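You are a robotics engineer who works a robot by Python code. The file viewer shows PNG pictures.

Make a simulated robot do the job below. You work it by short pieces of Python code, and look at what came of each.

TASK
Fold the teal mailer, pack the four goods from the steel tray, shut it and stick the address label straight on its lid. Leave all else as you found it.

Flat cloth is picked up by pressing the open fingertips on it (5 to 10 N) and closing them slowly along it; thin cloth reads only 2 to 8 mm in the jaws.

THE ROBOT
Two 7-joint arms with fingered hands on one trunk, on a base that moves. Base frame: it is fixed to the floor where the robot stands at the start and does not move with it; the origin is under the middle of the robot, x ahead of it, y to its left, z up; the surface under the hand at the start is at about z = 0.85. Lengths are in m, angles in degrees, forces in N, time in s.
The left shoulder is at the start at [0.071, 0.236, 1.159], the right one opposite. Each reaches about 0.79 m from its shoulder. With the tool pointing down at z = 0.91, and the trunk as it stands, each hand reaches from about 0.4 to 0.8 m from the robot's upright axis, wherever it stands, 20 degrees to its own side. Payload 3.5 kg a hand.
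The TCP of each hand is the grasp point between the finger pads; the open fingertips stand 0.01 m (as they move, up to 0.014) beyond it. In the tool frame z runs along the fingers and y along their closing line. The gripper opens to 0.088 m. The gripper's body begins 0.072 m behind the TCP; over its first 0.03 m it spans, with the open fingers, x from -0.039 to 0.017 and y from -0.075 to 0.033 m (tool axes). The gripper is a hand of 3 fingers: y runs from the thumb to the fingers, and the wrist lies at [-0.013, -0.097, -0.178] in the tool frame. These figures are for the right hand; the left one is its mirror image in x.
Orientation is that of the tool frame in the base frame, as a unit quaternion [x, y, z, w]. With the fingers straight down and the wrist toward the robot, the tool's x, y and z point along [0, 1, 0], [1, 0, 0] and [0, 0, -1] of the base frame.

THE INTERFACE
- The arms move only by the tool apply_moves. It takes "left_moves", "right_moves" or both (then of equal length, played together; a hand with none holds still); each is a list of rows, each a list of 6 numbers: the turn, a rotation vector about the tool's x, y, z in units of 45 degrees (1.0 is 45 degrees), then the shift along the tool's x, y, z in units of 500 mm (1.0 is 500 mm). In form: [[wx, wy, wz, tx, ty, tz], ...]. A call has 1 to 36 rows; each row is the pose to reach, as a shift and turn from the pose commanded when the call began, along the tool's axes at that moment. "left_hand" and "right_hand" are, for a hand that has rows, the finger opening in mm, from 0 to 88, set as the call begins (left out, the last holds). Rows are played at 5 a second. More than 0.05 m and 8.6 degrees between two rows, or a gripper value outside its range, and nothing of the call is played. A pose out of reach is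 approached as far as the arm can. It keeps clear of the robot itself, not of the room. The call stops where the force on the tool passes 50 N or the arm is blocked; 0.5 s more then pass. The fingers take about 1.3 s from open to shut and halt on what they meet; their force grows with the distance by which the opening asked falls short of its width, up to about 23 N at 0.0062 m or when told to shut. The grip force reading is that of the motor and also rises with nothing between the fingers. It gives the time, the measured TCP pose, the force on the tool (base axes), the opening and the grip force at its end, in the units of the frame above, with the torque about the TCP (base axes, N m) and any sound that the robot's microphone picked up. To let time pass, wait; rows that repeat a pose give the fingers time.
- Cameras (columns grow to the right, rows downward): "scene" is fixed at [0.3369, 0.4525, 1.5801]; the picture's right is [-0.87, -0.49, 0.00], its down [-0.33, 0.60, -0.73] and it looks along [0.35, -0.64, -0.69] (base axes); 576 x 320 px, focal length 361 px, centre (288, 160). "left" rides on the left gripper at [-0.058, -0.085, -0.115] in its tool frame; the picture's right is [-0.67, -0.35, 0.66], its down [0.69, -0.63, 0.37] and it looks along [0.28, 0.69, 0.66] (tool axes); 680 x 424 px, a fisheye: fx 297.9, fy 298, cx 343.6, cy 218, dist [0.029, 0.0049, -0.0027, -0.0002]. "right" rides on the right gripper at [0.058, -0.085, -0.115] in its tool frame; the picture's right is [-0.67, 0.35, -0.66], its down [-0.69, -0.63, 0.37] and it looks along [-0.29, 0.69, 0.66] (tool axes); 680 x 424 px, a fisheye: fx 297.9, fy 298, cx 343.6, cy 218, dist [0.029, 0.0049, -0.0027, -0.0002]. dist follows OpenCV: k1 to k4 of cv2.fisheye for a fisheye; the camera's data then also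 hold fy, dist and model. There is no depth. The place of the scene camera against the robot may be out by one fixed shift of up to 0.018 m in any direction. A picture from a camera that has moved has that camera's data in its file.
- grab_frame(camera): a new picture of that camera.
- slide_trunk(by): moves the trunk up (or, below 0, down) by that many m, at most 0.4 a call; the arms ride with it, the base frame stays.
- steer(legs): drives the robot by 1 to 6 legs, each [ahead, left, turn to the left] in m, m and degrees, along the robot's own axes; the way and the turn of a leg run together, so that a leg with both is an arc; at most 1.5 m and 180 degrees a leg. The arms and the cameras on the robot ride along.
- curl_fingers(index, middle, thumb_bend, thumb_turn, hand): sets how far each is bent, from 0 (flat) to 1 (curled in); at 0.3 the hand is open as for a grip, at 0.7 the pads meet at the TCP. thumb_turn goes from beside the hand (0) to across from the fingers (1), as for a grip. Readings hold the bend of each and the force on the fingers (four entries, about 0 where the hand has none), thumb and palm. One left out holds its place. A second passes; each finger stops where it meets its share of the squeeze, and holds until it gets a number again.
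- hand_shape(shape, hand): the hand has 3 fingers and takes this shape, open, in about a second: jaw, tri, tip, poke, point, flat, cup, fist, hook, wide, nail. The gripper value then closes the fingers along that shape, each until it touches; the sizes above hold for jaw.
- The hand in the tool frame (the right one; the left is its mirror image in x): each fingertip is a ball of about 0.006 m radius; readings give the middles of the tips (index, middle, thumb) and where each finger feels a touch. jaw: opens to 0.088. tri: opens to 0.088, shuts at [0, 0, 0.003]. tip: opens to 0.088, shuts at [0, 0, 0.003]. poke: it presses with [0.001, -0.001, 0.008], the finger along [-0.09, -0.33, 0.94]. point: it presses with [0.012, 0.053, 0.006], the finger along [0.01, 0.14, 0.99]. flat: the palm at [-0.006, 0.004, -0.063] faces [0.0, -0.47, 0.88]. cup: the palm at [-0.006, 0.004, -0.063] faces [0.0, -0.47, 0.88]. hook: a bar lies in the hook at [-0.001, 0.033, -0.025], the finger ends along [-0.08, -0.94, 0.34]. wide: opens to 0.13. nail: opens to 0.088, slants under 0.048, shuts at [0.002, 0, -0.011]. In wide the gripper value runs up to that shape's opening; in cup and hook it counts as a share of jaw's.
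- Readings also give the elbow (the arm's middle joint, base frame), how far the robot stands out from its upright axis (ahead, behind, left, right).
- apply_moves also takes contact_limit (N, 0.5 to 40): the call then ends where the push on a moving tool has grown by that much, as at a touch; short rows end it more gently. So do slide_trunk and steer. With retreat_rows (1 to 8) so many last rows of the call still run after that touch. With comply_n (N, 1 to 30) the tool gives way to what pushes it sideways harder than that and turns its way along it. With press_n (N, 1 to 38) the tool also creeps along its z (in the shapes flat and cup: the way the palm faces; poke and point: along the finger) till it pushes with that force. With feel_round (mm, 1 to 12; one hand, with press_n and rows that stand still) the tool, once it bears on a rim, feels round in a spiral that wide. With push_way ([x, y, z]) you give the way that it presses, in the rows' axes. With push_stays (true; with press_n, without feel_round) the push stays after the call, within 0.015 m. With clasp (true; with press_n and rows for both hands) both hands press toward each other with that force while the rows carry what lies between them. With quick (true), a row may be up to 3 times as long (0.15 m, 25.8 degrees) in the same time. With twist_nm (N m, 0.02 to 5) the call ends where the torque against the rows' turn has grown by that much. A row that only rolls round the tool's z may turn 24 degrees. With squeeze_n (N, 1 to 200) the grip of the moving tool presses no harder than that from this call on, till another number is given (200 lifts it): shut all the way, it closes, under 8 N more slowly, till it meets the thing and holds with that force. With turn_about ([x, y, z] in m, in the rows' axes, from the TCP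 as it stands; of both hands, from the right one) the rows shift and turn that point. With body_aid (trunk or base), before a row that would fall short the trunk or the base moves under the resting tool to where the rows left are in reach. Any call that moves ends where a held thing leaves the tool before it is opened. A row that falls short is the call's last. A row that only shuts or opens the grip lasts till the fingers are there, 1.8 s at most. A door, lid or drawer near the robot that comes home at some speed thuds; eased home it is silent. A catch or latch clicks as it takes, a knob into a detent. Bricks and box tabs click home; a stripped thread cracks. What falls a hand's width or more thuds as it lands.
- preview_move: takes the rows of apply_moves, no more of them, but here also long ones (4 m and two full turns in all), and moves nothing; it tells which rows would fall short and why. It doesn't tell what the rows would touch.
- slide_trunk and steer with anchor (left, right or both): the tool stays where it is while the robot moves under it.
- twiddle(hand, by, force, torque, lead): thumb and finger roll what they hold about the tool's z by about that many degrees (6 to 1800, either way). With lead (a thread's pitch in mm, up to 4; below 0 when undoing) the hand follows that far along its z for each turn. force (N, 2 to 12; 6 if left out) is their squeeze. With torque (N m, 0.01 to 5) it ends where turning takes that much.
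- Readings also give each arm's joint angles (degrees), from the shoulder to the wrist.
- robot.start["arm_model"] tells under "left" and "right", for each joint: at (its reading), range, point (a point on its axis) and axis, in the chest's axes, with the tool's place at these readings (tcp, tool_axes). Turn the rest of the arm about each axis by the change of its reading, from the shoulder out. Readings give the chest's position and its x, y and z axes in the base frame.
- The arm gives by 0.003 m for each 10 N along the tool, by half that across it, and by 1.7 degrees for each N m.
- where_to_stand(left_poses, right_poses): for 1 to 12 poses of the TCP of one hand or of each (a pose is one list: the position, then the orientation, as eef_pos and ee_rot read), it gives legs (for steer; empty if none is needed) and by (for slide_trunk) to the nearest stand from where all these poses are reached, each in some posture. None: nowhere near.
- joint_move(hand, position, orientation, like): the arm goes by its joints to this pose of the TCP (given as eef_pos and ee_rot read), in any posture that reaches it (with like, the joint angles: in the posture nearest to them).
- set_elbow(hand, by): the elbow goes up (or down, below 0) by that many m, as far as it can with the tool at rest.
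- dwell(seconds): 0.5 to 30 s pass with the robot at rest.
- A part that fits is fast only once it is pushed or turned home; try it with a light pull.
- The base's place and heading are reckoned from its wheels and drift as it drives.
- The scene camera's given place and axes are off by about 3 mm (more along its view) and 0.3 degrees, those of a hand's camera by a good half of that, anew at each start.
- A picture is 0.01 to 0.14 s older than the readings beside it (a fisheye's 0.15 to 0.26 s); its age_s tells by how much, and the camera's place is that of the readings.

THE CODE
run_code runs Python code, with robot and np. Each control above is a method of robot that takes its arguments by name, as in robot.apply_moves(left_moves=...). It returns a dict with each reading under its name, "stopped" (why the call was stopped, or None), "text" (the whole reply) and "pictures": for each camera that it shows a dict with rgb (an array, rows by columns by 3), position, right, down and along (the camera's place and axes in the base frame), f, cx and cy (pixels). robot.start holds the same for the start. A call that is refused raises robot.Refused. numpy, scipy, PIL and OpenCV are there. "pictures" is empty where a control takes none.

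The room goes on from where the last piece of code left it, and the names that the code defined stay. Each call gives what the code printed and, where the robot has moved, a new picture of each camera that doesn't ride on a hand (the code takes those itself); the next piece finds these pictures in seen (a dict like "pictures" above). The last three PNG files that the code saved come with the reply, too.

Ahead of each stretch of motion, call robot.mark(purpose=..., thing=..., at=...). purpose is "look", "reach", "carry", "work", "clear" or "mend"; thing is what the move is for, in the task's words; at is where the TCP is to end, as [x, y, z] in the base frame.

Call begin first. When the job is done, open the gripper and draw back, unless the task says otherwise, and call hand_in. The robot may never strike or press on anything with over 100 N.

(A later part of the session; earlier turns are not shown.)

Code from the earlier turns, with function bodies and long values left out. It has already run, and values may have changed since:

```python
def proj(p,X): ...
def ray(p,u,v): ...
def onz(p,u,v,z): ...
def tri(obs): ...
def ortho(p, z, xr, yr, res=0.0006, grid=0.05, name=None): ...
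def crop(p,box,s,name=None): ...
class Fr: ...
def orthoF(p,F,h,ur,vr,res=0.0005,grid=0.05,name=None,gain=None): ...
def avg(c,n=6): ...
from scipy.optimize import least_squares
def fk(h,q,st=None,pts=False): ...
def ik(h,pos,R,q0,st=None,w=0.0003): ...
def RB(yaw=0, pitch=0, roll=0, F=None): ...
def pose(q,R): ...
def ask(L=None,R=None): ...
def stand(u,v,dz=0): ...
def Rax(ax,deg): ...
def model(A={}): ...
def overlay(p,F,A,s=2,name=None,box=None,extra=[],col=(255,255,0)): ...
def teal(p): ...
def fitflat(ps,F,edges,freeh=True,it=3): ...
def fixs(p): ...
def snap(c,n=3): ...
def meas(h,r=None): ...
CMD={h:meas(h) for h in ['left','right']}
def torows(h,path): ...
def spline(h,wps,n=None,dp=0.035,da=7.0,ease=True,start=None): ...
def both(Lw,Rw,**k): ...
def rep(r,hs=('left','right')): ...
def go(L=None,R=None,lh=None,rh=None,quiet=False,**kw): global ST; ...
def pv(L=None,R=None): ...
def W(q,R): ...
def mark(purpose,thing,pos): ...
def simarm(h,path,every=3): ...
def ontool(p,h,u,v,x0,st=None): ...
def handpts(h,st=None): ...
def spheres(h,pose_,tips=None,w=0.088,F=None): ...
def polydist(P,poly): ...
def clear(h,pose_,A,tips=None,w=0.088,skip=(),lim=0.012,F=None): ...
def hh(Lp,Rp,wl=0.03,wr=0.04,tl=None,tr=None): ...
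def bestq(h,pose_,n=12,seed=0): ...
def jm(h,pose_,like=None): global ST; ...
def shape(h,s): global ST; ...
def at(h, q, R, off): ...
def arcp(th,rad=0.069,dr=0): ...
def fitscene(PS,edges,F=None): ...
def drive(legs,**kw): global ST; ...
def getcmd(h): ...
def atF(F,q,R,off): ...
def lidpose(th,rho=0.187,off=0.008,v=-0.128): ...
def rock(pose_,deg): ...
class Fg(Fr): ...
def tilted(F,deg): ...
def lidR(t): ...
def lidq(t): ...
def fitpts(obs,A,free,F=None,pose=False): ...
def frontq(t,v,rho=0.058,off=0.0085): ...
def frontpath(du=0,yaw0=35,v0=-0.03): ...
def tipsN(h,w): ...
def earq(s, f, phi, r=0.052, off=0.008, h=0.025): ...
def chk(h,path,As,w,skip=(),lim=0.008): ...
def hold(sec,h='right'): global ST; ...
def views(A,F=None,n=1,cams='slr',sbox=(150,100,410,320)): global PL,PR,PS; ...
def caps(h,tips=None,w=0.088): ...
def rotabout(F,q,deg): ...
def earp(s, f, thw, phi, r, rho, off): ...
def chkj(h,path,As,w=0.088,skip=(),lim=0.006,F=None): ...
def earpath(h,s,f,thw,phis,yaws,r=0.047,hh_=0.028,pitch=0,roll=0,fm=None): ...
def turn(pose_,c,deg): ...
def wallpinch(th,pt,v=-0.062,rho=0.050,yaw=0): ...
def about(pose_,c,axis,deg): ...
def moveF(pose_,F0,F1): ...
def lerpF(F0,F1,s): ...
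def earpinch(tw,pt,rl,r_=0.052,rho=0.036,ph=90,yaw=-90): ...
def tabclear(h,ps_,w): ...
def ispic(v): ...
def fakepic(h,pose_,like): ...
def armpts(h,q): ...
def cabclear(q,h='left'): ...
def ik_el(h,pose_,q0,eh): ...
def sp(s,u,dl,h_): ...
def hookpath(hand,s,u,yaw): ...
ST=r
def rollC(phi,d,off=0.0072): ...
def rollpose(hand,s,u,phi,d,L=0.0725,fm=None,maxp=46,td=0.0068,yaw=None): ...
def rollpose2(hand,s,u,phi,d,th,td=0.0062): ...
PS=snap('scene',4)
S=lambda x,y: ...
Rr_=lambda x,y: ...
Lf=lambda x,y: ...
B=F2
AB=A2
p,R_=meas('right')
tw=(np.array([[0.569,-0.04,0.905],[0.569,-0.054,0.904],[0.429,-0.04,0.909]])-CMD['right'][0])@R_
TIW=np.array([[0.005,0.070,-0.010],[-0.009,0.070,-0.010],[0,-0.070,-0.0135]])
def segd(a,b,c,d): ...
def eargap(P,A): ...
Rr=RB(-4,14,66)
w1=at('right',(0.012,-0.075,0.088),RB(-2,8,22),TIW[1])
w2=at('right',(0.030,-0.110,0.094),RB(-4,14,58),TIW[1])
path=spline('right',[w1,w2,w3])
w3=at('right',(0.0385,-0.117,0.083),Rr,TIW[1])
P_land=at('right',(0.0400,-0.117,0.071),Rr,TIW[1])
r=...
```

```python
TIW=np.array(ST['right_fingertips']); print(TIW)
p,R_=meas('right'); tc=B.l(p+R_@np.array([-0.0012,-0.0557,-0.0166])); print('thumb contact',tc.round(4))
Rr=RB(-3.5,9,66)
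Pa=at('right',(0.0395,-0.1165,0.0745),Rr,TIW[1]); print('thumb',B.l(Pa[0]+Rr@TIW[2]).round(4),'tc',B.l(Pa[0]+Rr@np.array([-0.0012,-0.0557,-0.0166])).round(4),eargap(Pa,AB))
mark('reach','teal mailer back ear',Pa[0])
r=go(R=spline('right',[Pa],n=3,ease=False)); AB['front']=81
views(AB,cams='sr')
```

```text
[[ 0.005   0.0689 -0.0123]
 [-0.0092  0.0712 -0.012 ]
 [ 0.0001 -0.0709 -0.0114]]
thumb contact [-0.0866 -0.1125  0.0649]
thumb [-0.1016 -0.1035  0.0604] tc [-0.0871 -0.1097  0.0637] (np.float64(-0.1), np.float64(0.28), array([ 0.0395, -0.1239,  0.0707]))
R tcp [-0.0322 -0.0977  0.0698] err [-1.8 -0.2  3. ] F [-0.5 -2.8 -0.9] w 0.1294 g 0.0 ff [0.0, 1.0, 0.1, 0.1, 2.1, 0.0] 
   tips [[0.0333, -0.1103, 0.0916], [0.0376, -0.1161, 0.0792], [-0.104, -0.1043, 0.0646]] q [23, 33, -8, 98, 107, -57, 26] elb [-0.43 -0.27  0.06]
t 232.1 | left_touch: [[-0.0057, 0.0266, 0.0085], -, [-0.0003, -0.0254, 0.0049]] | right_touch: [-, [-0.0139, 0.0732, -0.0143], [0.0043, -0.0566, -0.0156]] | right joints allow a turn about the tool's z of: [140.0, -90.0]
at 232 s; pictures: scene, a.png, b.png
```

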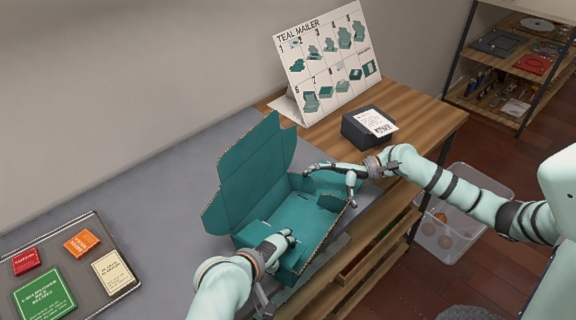

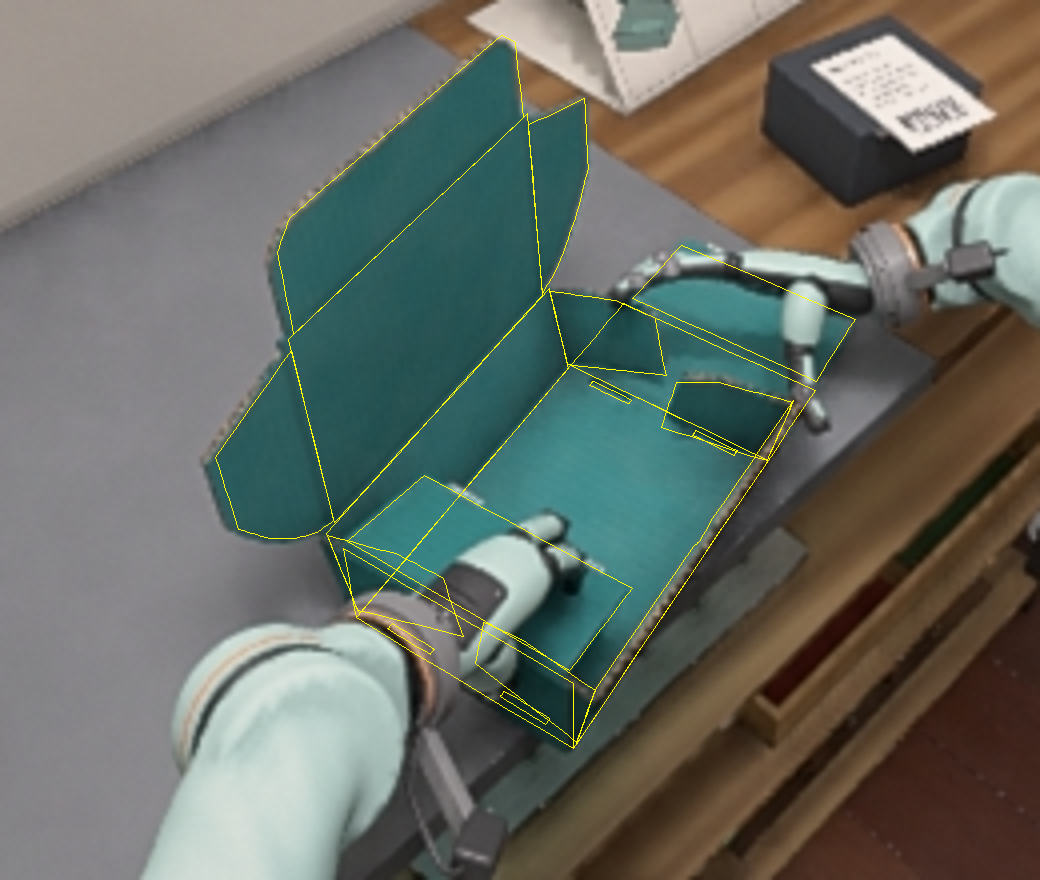

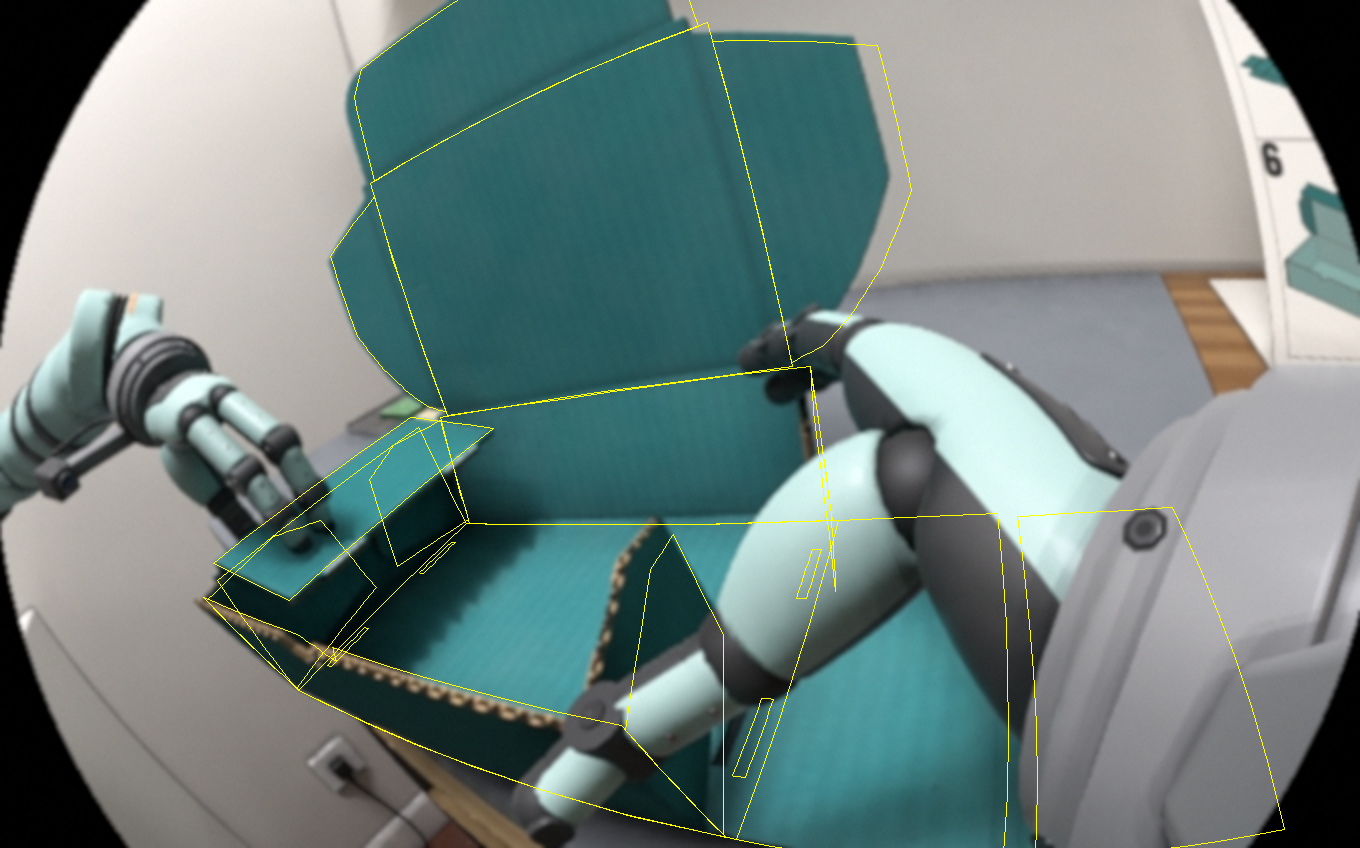

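```python
getcmd('right')
Rr=RB(-1,10,66)
Pb=at('right',(0.0392,-0.1170,0.0750),Rr,TIW[1]); print('thumb',B.l(Pb[0]+Rr@TIW[2]).round(4))
dn=lambda h,v=(0,0,-1):(CMD[h][1].T@(B.R@np.array(v,float))).round(4).tolist()
mark('work','teal mailer back ear',Pb[0])
path=spline('right',[Pb],n=3,ease=False); path+= [path[-1]]*2
r=go(R=path,press_n=4,push_way=dn('right')); getcmd('right'); rep(ST,['left'])
views(AB,cams='sr')
```

```text
right cmd-meas [ 1.7  1.1 -1.8]
thumb [-0.1021 -0.1102  0.0585]
R tcp [-0.0324 -0.1003  0.0614] err [0. 0. 0.] F [-0.4 -0.5  1.2] w 0.1294 g 0.0 ff [0.0, 1.7, 0.0, 0.1, 0.0, 0.0] 
   tips [[0.0335, -0.1112, 0.0828], [0.0377, -0.1161, 0.0705], [-0.1031, -0.1105, 0.0544]] q [24, 33, -8, 95, 111, -59, 24] elb [-0.43 -0.27  0.06]
t 233.4 | left_touch: [[-0.0055, 0.0265, 0.0076], [0.0094, 0.0301, 0.0099], [0.0002, -0.0249, 0.0054]] | right_touch: [-, [-0.0131, 0.0726, -0.0169], -] | right joints allow a turn about the tool's z of: [140.0, -80.0]
right cmd-meas [ 1.2 -0.2  0.5]
L tcp [-0.0394  0.1002  0.0642] err [ 0.2 -0.2 -0.8] F [0.4 0.9 1.1] w 0.0476 g 0.7 ff [1.0, 0.5, 0.0, 0.0, 1.2, 0.1] 
   tips [[-0.0431, 0.0718, 0.0725], [-0.03, 0.0713, 0.0737], [-0.0398, 0.1265, 0.0502]] q [50, 54, -47, 108, 107, -46, -21] elb [-0.16  0.52  0.18]
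t 233.4 | left_touch: [[-0.0055, 0.0265, 0.0076], [0.0094, 0.0301, 0.0099], [0.0002, -0.0249, 0.0054]] | right_touch: [-, [-0.0131, 0.0726, -0.0169], -] | right joints allow a turn about the tool's z of: [140.0, -80.0]
at 233 s; pictures: scene, a.png, b.png
```

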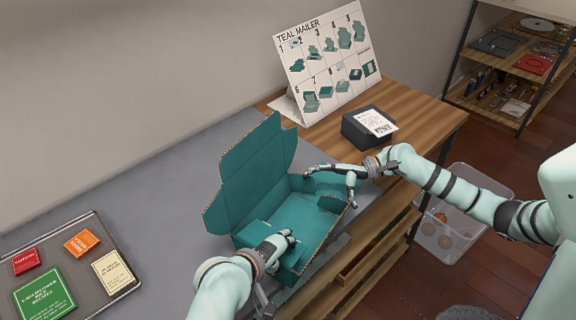

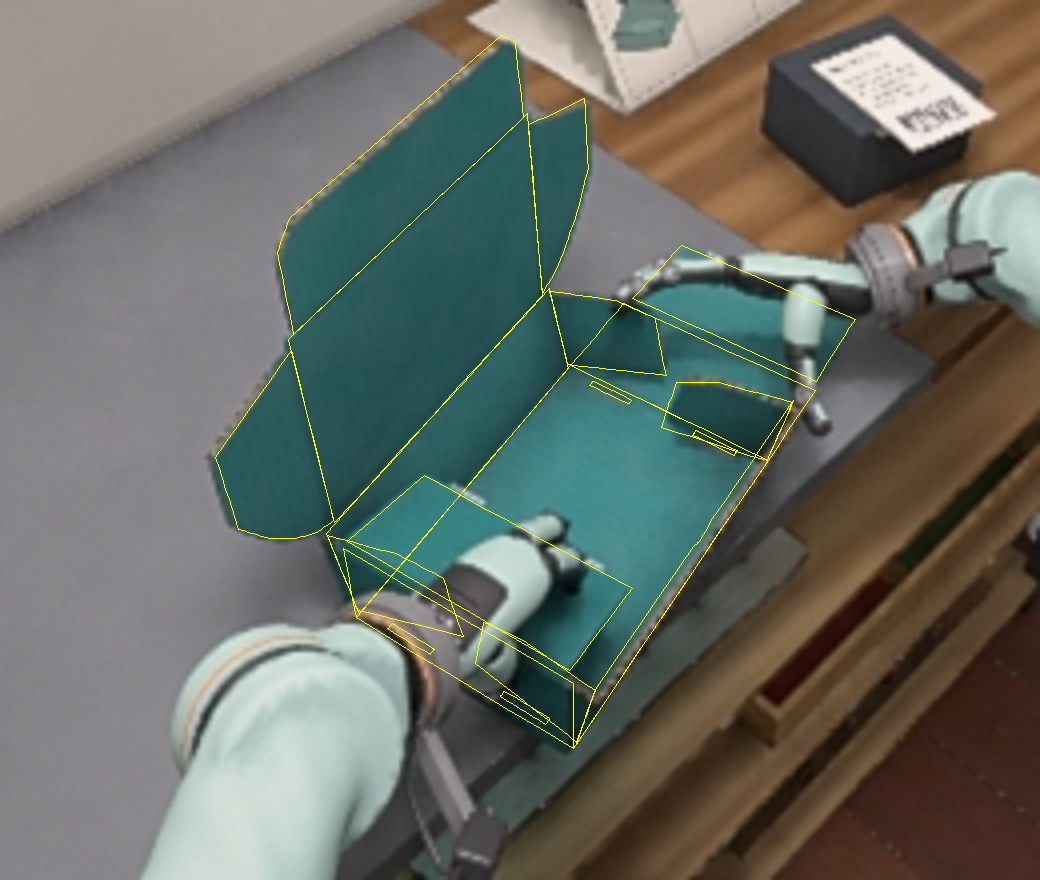

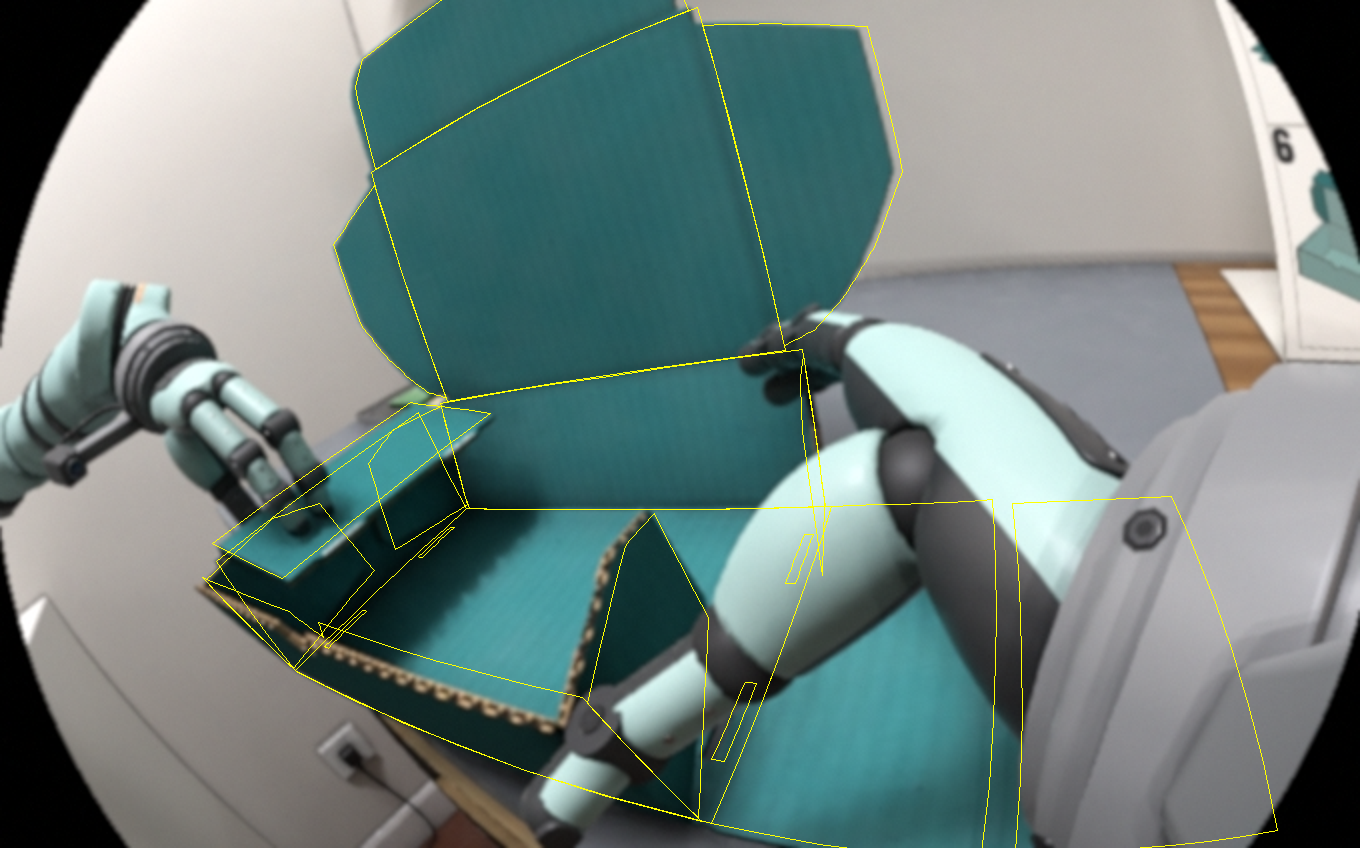

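```python
PS=snap('scene',6); PR=snap('right',4); PL=snap('left',4)
crop(PS,(275,155,335,205),16,'a.png'); crop(PR,(350,140,450,260),8,'b.png'); crop(PL,(260,120,380,240),8,'c.png')
```

```text
at 233 s; pictures: a.png, b.png, c.png
```

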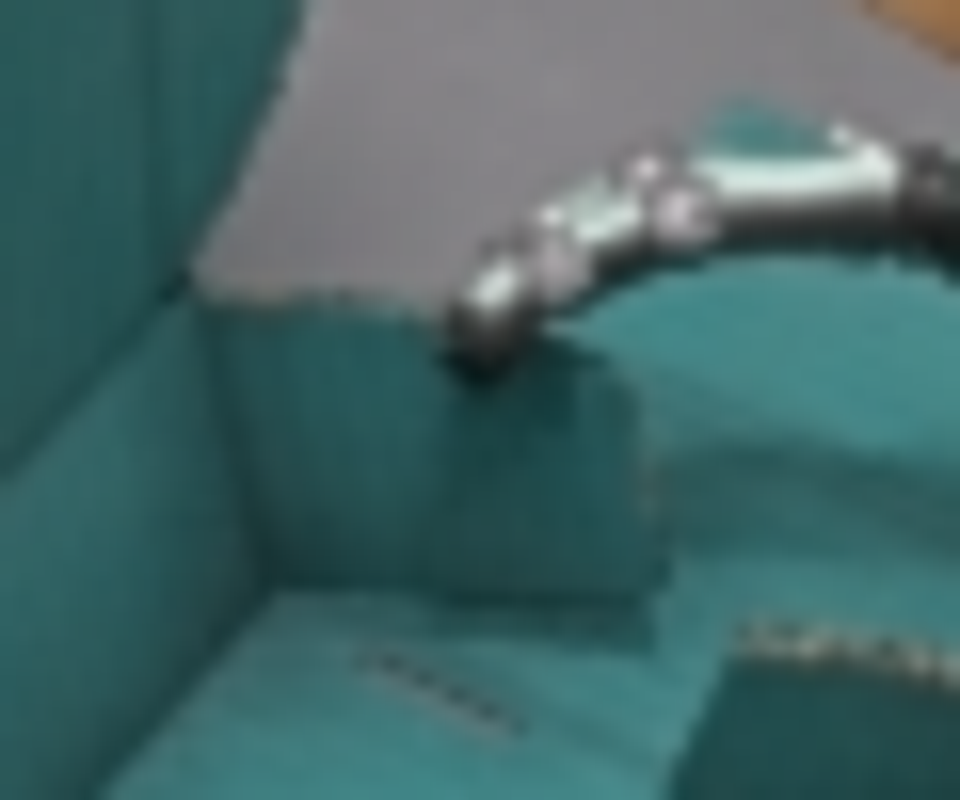

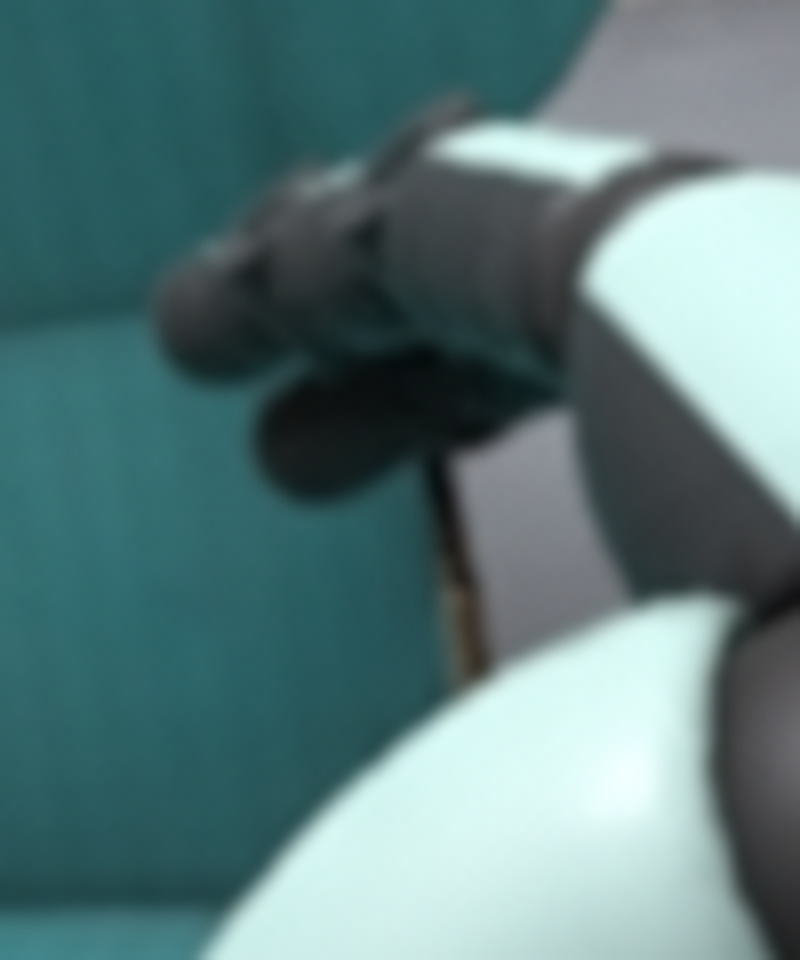

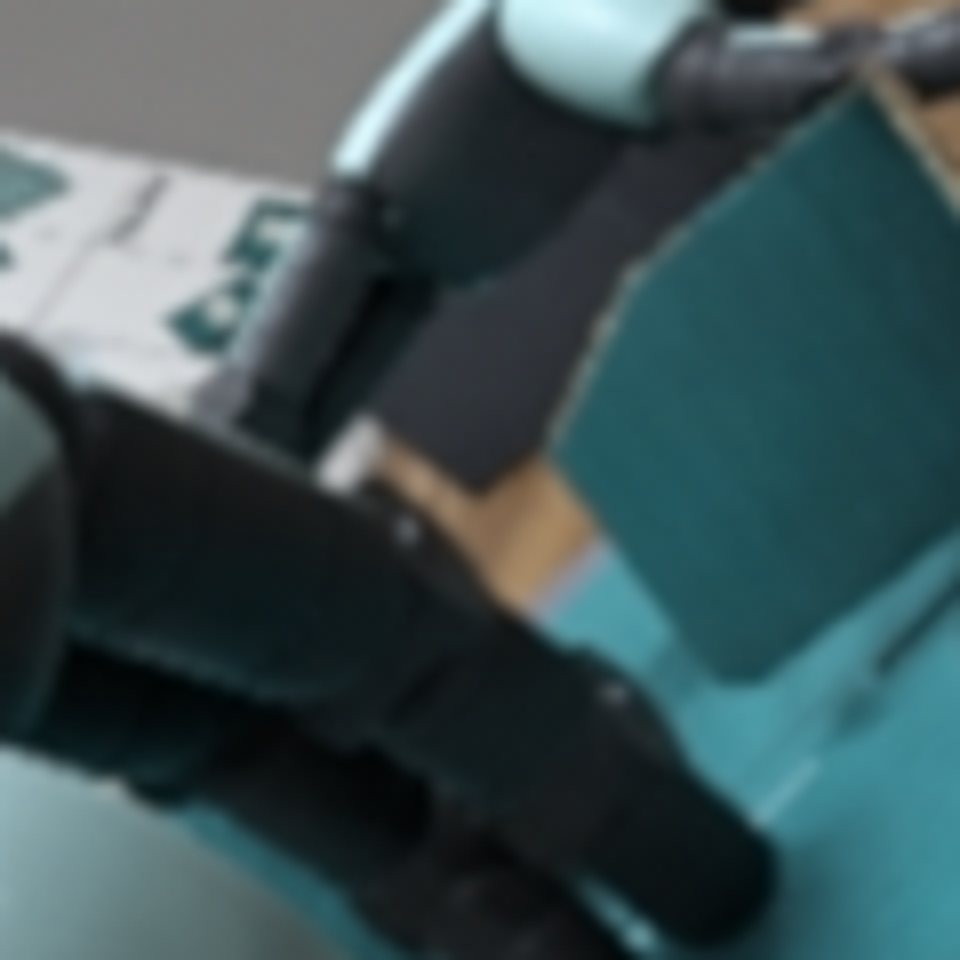

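```python
t0=B.l(CMD['right'][0]+CMD['right'][1]@TIW[1]); print(t0)
Rr=CMD['right'][1]
Pc=at('right',t0+[-0.0125,0.002,-0.005],Rr,TIW[1])
mark('work','teal mailer back wall',Pc[0])
path=[CMD['right']]+spline('right',[Pc],n=5,ease=False); path+=[path[-1]]
r=go(R=path,press_n=4,push_way=dn('right')); getcmd('right'); rep(ST,['left'])
AB.update(front=75,back=88)
views(AB,cams='sr')
```

```text
[ 0.03908144 -0.11712738  0.07071126]
R tcp [-0.0433 -0.0979  0.0548] err [0. 0. 0.] F [ 0.5 -0.4  0.7] w 0.1294 g 0.1 ff [0.1, 0.5, 0.0, 0.1, 0.0, 0.0] 
   tips [[0.0228, -0.1087, 0.0759], [0.0274, -0.1134, 0.0613], [-0.114, -0.1082, 0.048]] q [21, 33, -8, 97, 110, -58, 24] elb [-0.44 -0.27  0.06]
t 235.2 | left_touch: [[-0.0053, 0.0267, 0.0082], [0.0097, 0.0298, 0.0097], [-0.0001, -0.0252, 0.0043]] | right_touch: [-, [-0.0147, 0.0748, -0.0237], -] | right joints allow a turn about the tool's z of: [140.0, -80.0]
right cmd-meas [-0.3 -0.8  1.3]
L tcp [-0.0393  0.1002  0.0642] err [ 0.3 -0.2 -0.8] F [-0.3  1.2  1. ] w 0.0476 g 0.9 ff [0.9, 0.6, 0.0, 0.0, 1.2, 0.1] 
   tips [[-0.0431, 0.0718, 0.0725], [-0.03, 0.0713, 0.0736], [-0.0397, 0.1266, 0.0502]] q [50, 54, -47, 108, 107, -46, -21] elb [-0.16  0.52  0.18]
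t 235.2 | left_touch: [[-0.0053, 0.0267, 0.0082], [0.0097, 0.0298, 0.0097], [-0.0001, -0.0252, 0.0043]] | right_touch: [-, [-0.0147, 0.0748, -0.0237], -] | right joints allow a turn about the tool's z of: [140.0, -80.0]
at 235 s; pictures: scene, a.png, b.png
```

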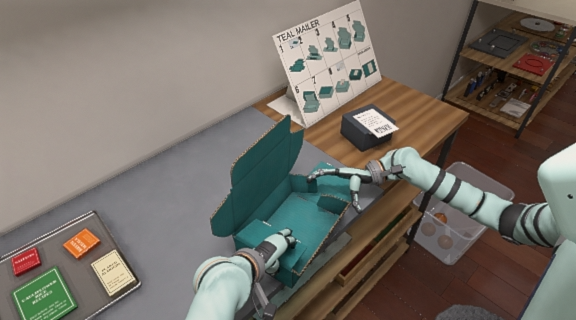

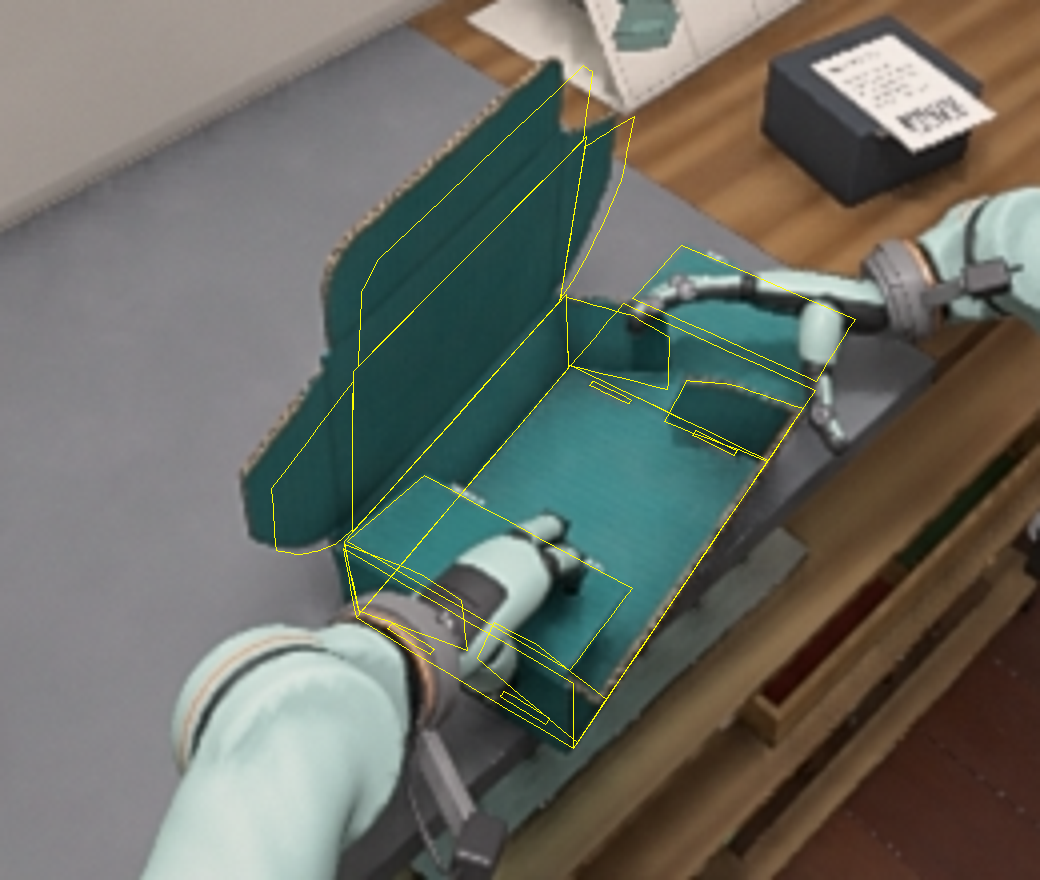

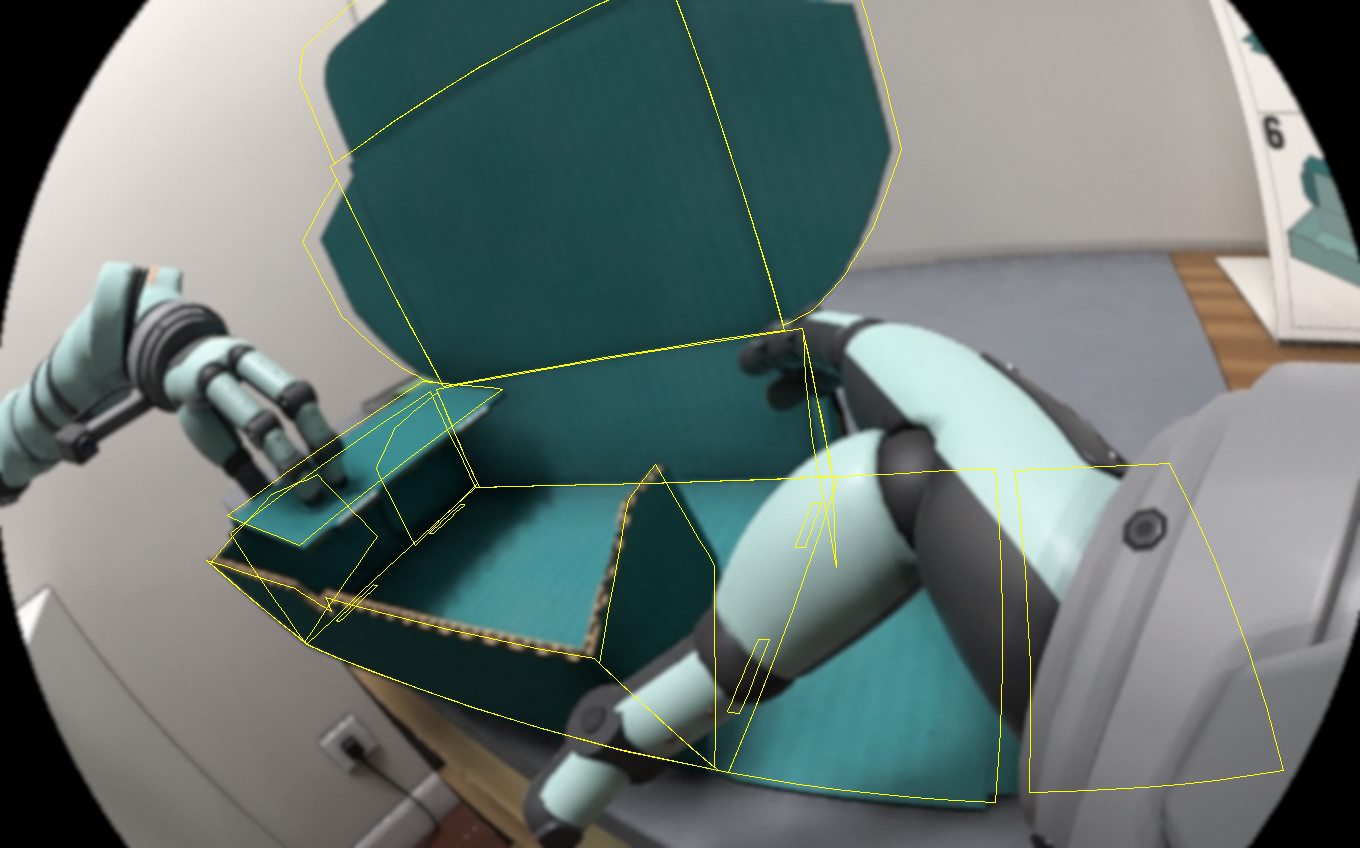

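```python
PS=snap('scene',6); PR=snap('right',3)
crop(PS,(190,100,390,300),6,'a.png'); crop(PS,(275,155,335,205),16,'b.png'); overlay(PS,B,dict(AB,back=83.5,beR=65),16,'c.png',box=(275,155,335,205))
```

```text
at 235 s; pictures: a.png, b.png, c.png
```

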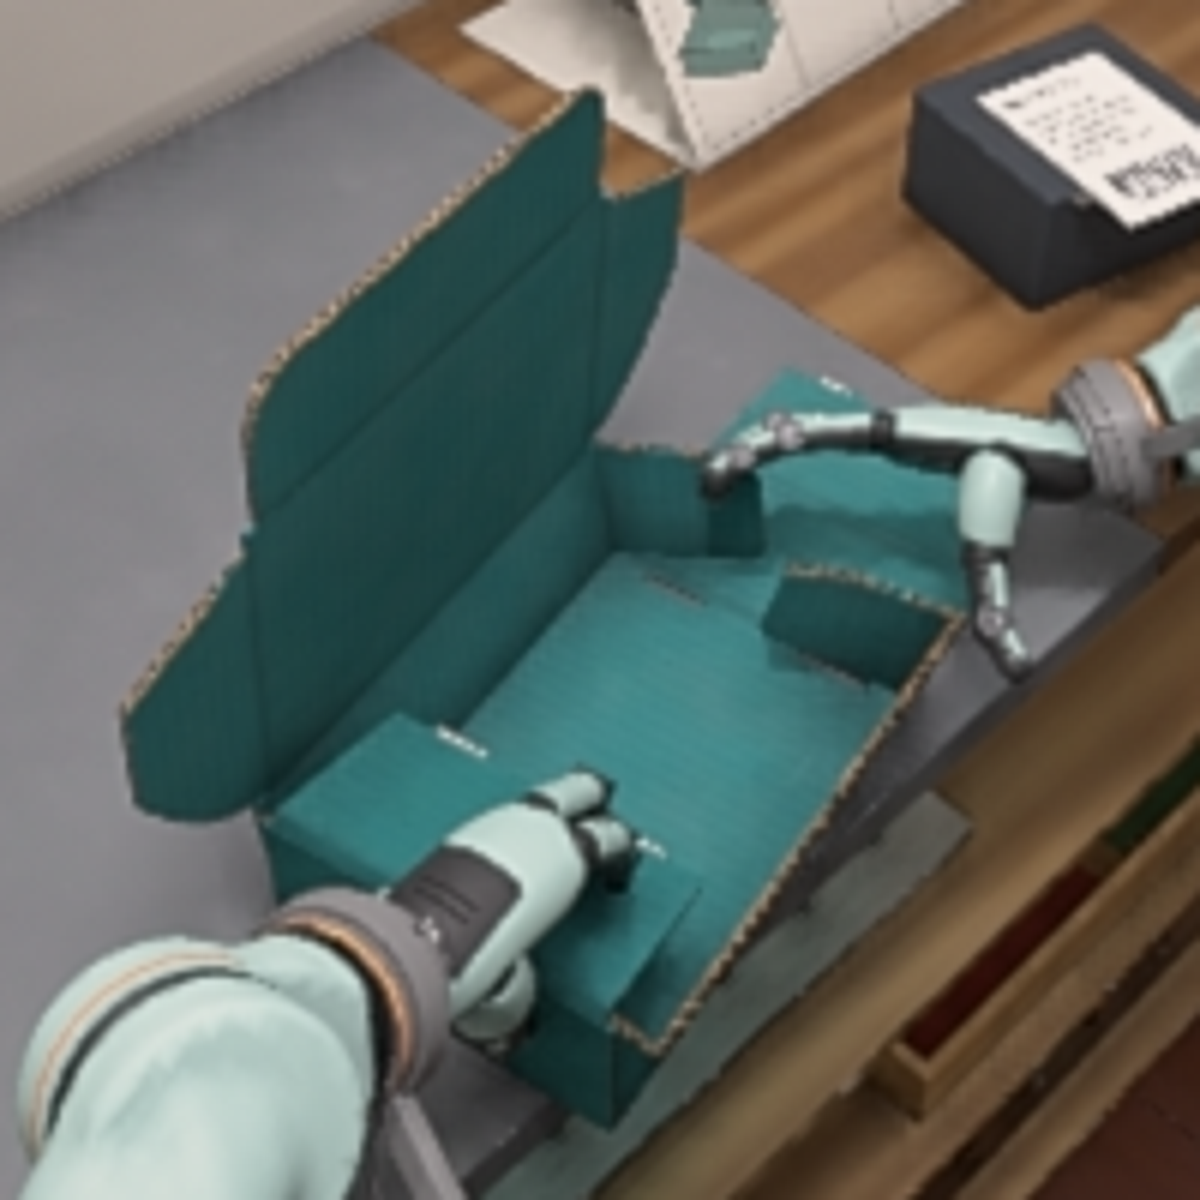

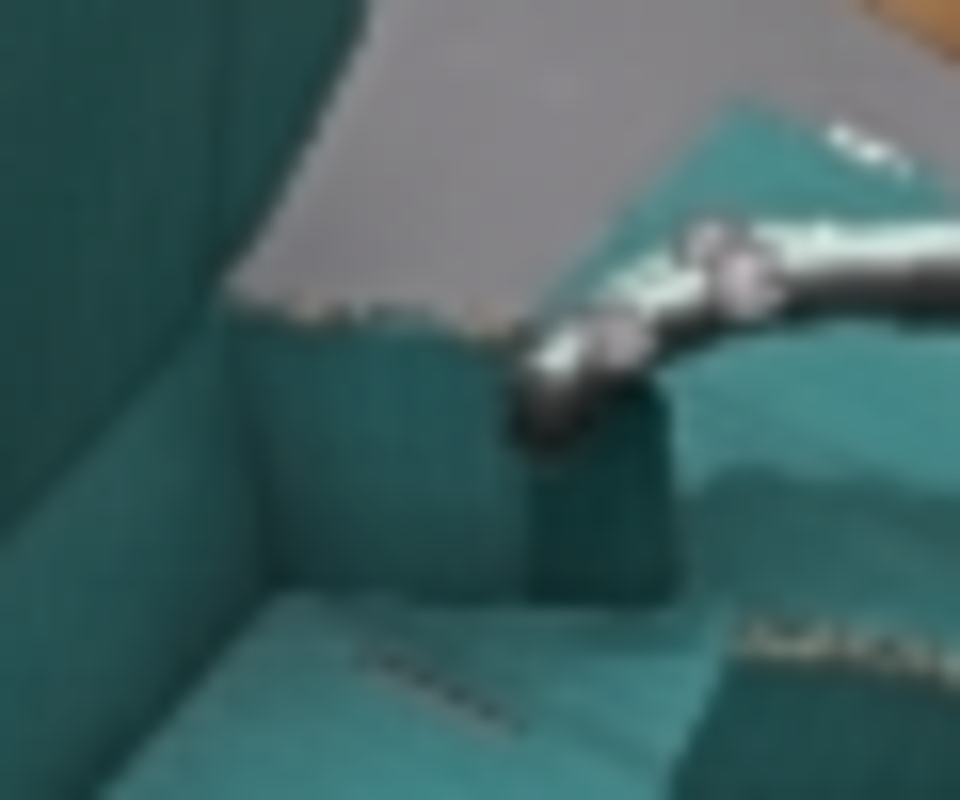

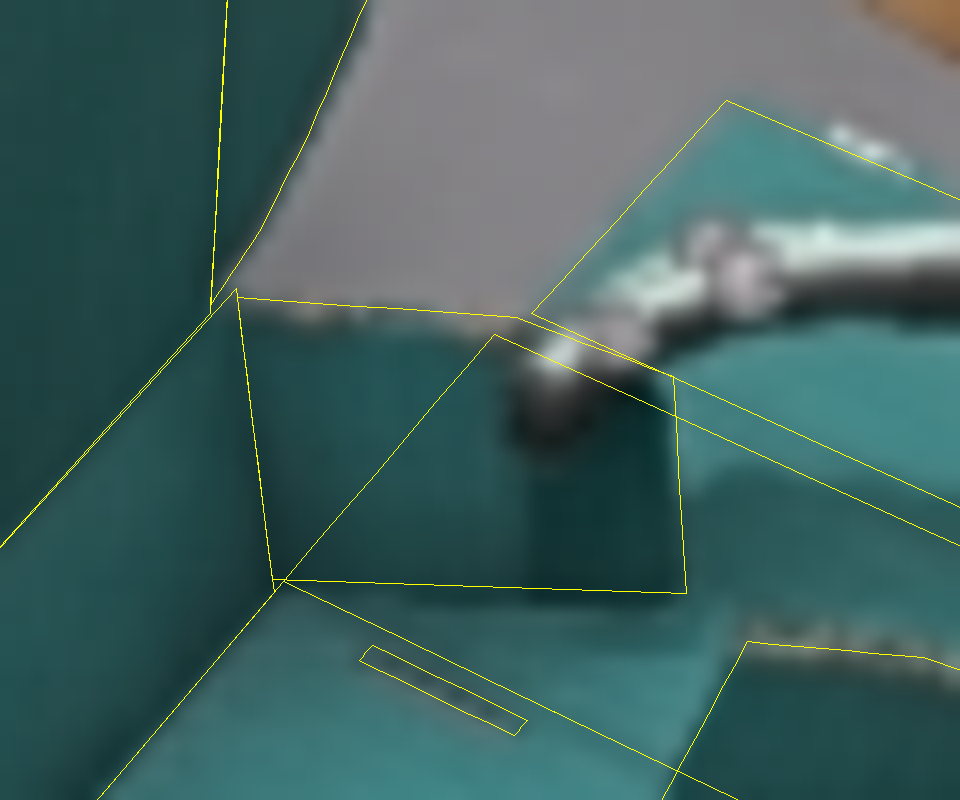

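```python
AB.update(back=81,beR=72,front=75.5)
def eartop(f,A,r):
    rho=0.067-0.003*r/0.045
    return earp(-1,f,A['front'] if f<0 else A['back'],A['feR'] if f<0 else A['beR'],r,rho,0)
M=model(AB); print(eartop(-1,AB,0.045),M['feR'][3],eartop(1,AB,0.045),M['beR'][3])
def spanpose(cf,cb,tips,roll=80,past=0.009,gap=0.0,rt=0.0068,rf=0.0063):
    # thumb link over cf, middle link over cb
    def mk(x):
        R_=RB(x[0],x[1],roll); return R_
    ot=np.array(tips[2])+[0,0.003,-past]; om=np.array(tips[1])+[0,0.0,-past]
    a=np.array(cf)+[0,0,rt+gap]; b=np.array(cb)+[0,0,rf+gap]
    def f(x):
        R_=B.R.T@mk(x); return np.r_[x[2:5]+R_@ot-a,x[2:5]+R_@om-b]
    s=least_squares(f,[-15,5,0,-0.11,0.07],x_scale=[10,10,.01,.01,.01]); x=s.x
    return (B.w(x[2:5]),mk(x)),x,np.abs(s.fun).max()
T94=np.array([[0.005,0.053,0.001],[-0.009,0.0535,0.002],[0,-0.053,0.0]])
cf=eartop(-1,AB,0.039); cb=eartop(1,AB,0.039); print(cf,cb)
Ph,x,res=spanpose(cf,cb,T94,gap=0.006); print(x.round(4),res)
print(clear('right',Ph,AB,tips=T94,lim=0.012),tabclear('right',Ph,0.094))
w1=at('right',(0.030,-0.115,0.080),RB(-4,-1,71),TIW[1])
p1=spline('right',[w1],n=3)
for ps_ in p1: print(B.l(ps_[0]+ps_[1]@TIW[2]).round(3),clear('right',ps_,dict(AB,back=83),tips=TIW,lim=0.006))
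p2=spline('right',[Ph],start=w1)
for ps_ in p2: print(B.l(ps_[0]+T94@ps_[1].T).round(3).tolist(),clear('right',ps_,AB,tips=T94,lim=0.006))
simarm('right',p1+p2,every=2)
```

```text
[-0.04836133 -0.09934327  0.07273623] [-0.04836133 -0.09934327  0.07273623] [ 0.04174117 -0.12640576  0.06990706] [ 0.04174117 -0.12640576  0.06990706]
[-0.05401655 -0.1010975   0.07168685] [ 0.04743983 -0.12455166  0.06940947]
[-1.32411e+01  3.55760e+00 -3.20000e-03 -1.04000e-01  8.60000e-02] 0.0001262829651504649
{'feR/thb': 7, 'feR/thtip': 6, 'beR/f1b': 8, 'beR/f1tip': 6} (np.float64(0.038), 'wrist')
[-0.114 -0.105  0.062] {'beR/f1b': 5, 'beR/f1tip': 4}
[-0.113 -0.103  0.078] {}
[-0.111 -0.102  0.091] {}
[[0.021, -0.101, 0.091], [0.021, -0.104, 0.077], [-0.085, -0.092, 0.086]] {}
[[0.031, -0.105, 0.092], [0.032, -0.108, 0.078], [-0.074, -0.092, 0.085]] {}
[[0.041, -0.11, 0.093], [0.042, -0.113, 0.079], [-0.063, -0.092, 0.084]] {'beR/f1tip': 6}
[[0.048, -0.114, 0.094], [0.049, -0.116, 0.08], [-0.055, -0.092, 0.083]] {'beR/f1tip': 6}
0 [ 22.  34.  -9.  97. 110. -58.  29.] 0.0 0.0 elbow [-0.43 -0.27  0.06] wrist [-0.15 -0.26  0.11]
2 [ 25.  38. -11.  99. 109. -57.  43.] 0.0 0.0 elbow [-0.43 -0.29  0.08] wrist [-0.15 -0.26  0.13]
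4 [ 24.  34.  -9.  97. 108. -53.  39.] 0.0 0.0 elbow [-0.43 -0.27  0.06] wrist [-0.14 -0.26  0.12]
6 [ 24.  29.  -6.  94. 107. -49.  34.] 0.0 0.0 elbow [-0.42 -0.25  0.05] wrist [-0.14 -0.25  0.1 ]
at 235 s; pictures: none, as the robot has not moved
```

```python
mark('reach','teal mailer right ears',Ph[0])
r=go(R=spline('right',[w1],n=3,ease=False),quiet=True)
r=go(R=spline('right',[Ph],n=5),rh=94); print(r['right_fingertips'],r['right_bend'])
views(AB,cams='sr'); crop(PS,(275,155,355,225),12,'c.png')
```

```text
R tcp [-0.0039 -0.1033  0.0852] err [-0.7  0.6 -0.8] F [ 0.5  0.5 -1.1] w 0.0979 g 0.0 ff [0.0, 0.0, 0.0, 0.0, 0.0, 0.1] 
   tips [[0.0475, -0.1132, 0.0925], [0.0475, -0.115, 0.0794], [-0.0559, -0.0927, 0.082]] q [23, 29, -7, 94, 107, -48, 34] elb [-0.42 -0.25  0.05]
t 237.7 | left_touch: [[-0.0051, 0.0272, 0.0086], [0.0086, 0.0298, 0.0102], [-0.0002, -0.0248, 0.0049]] | right joints allow a turn about the tool's z of: [130.0, -90.0]
[[0.0043, 0.0526, 0.0012], [-0.0089, 0.0522, 0.0017], [-0.0002, -0.0532, -0.0013]] [0.29, 0.29, 0.16, 1.0]
at 238 s; pictures: scene, a.png, b.png, c.png
```

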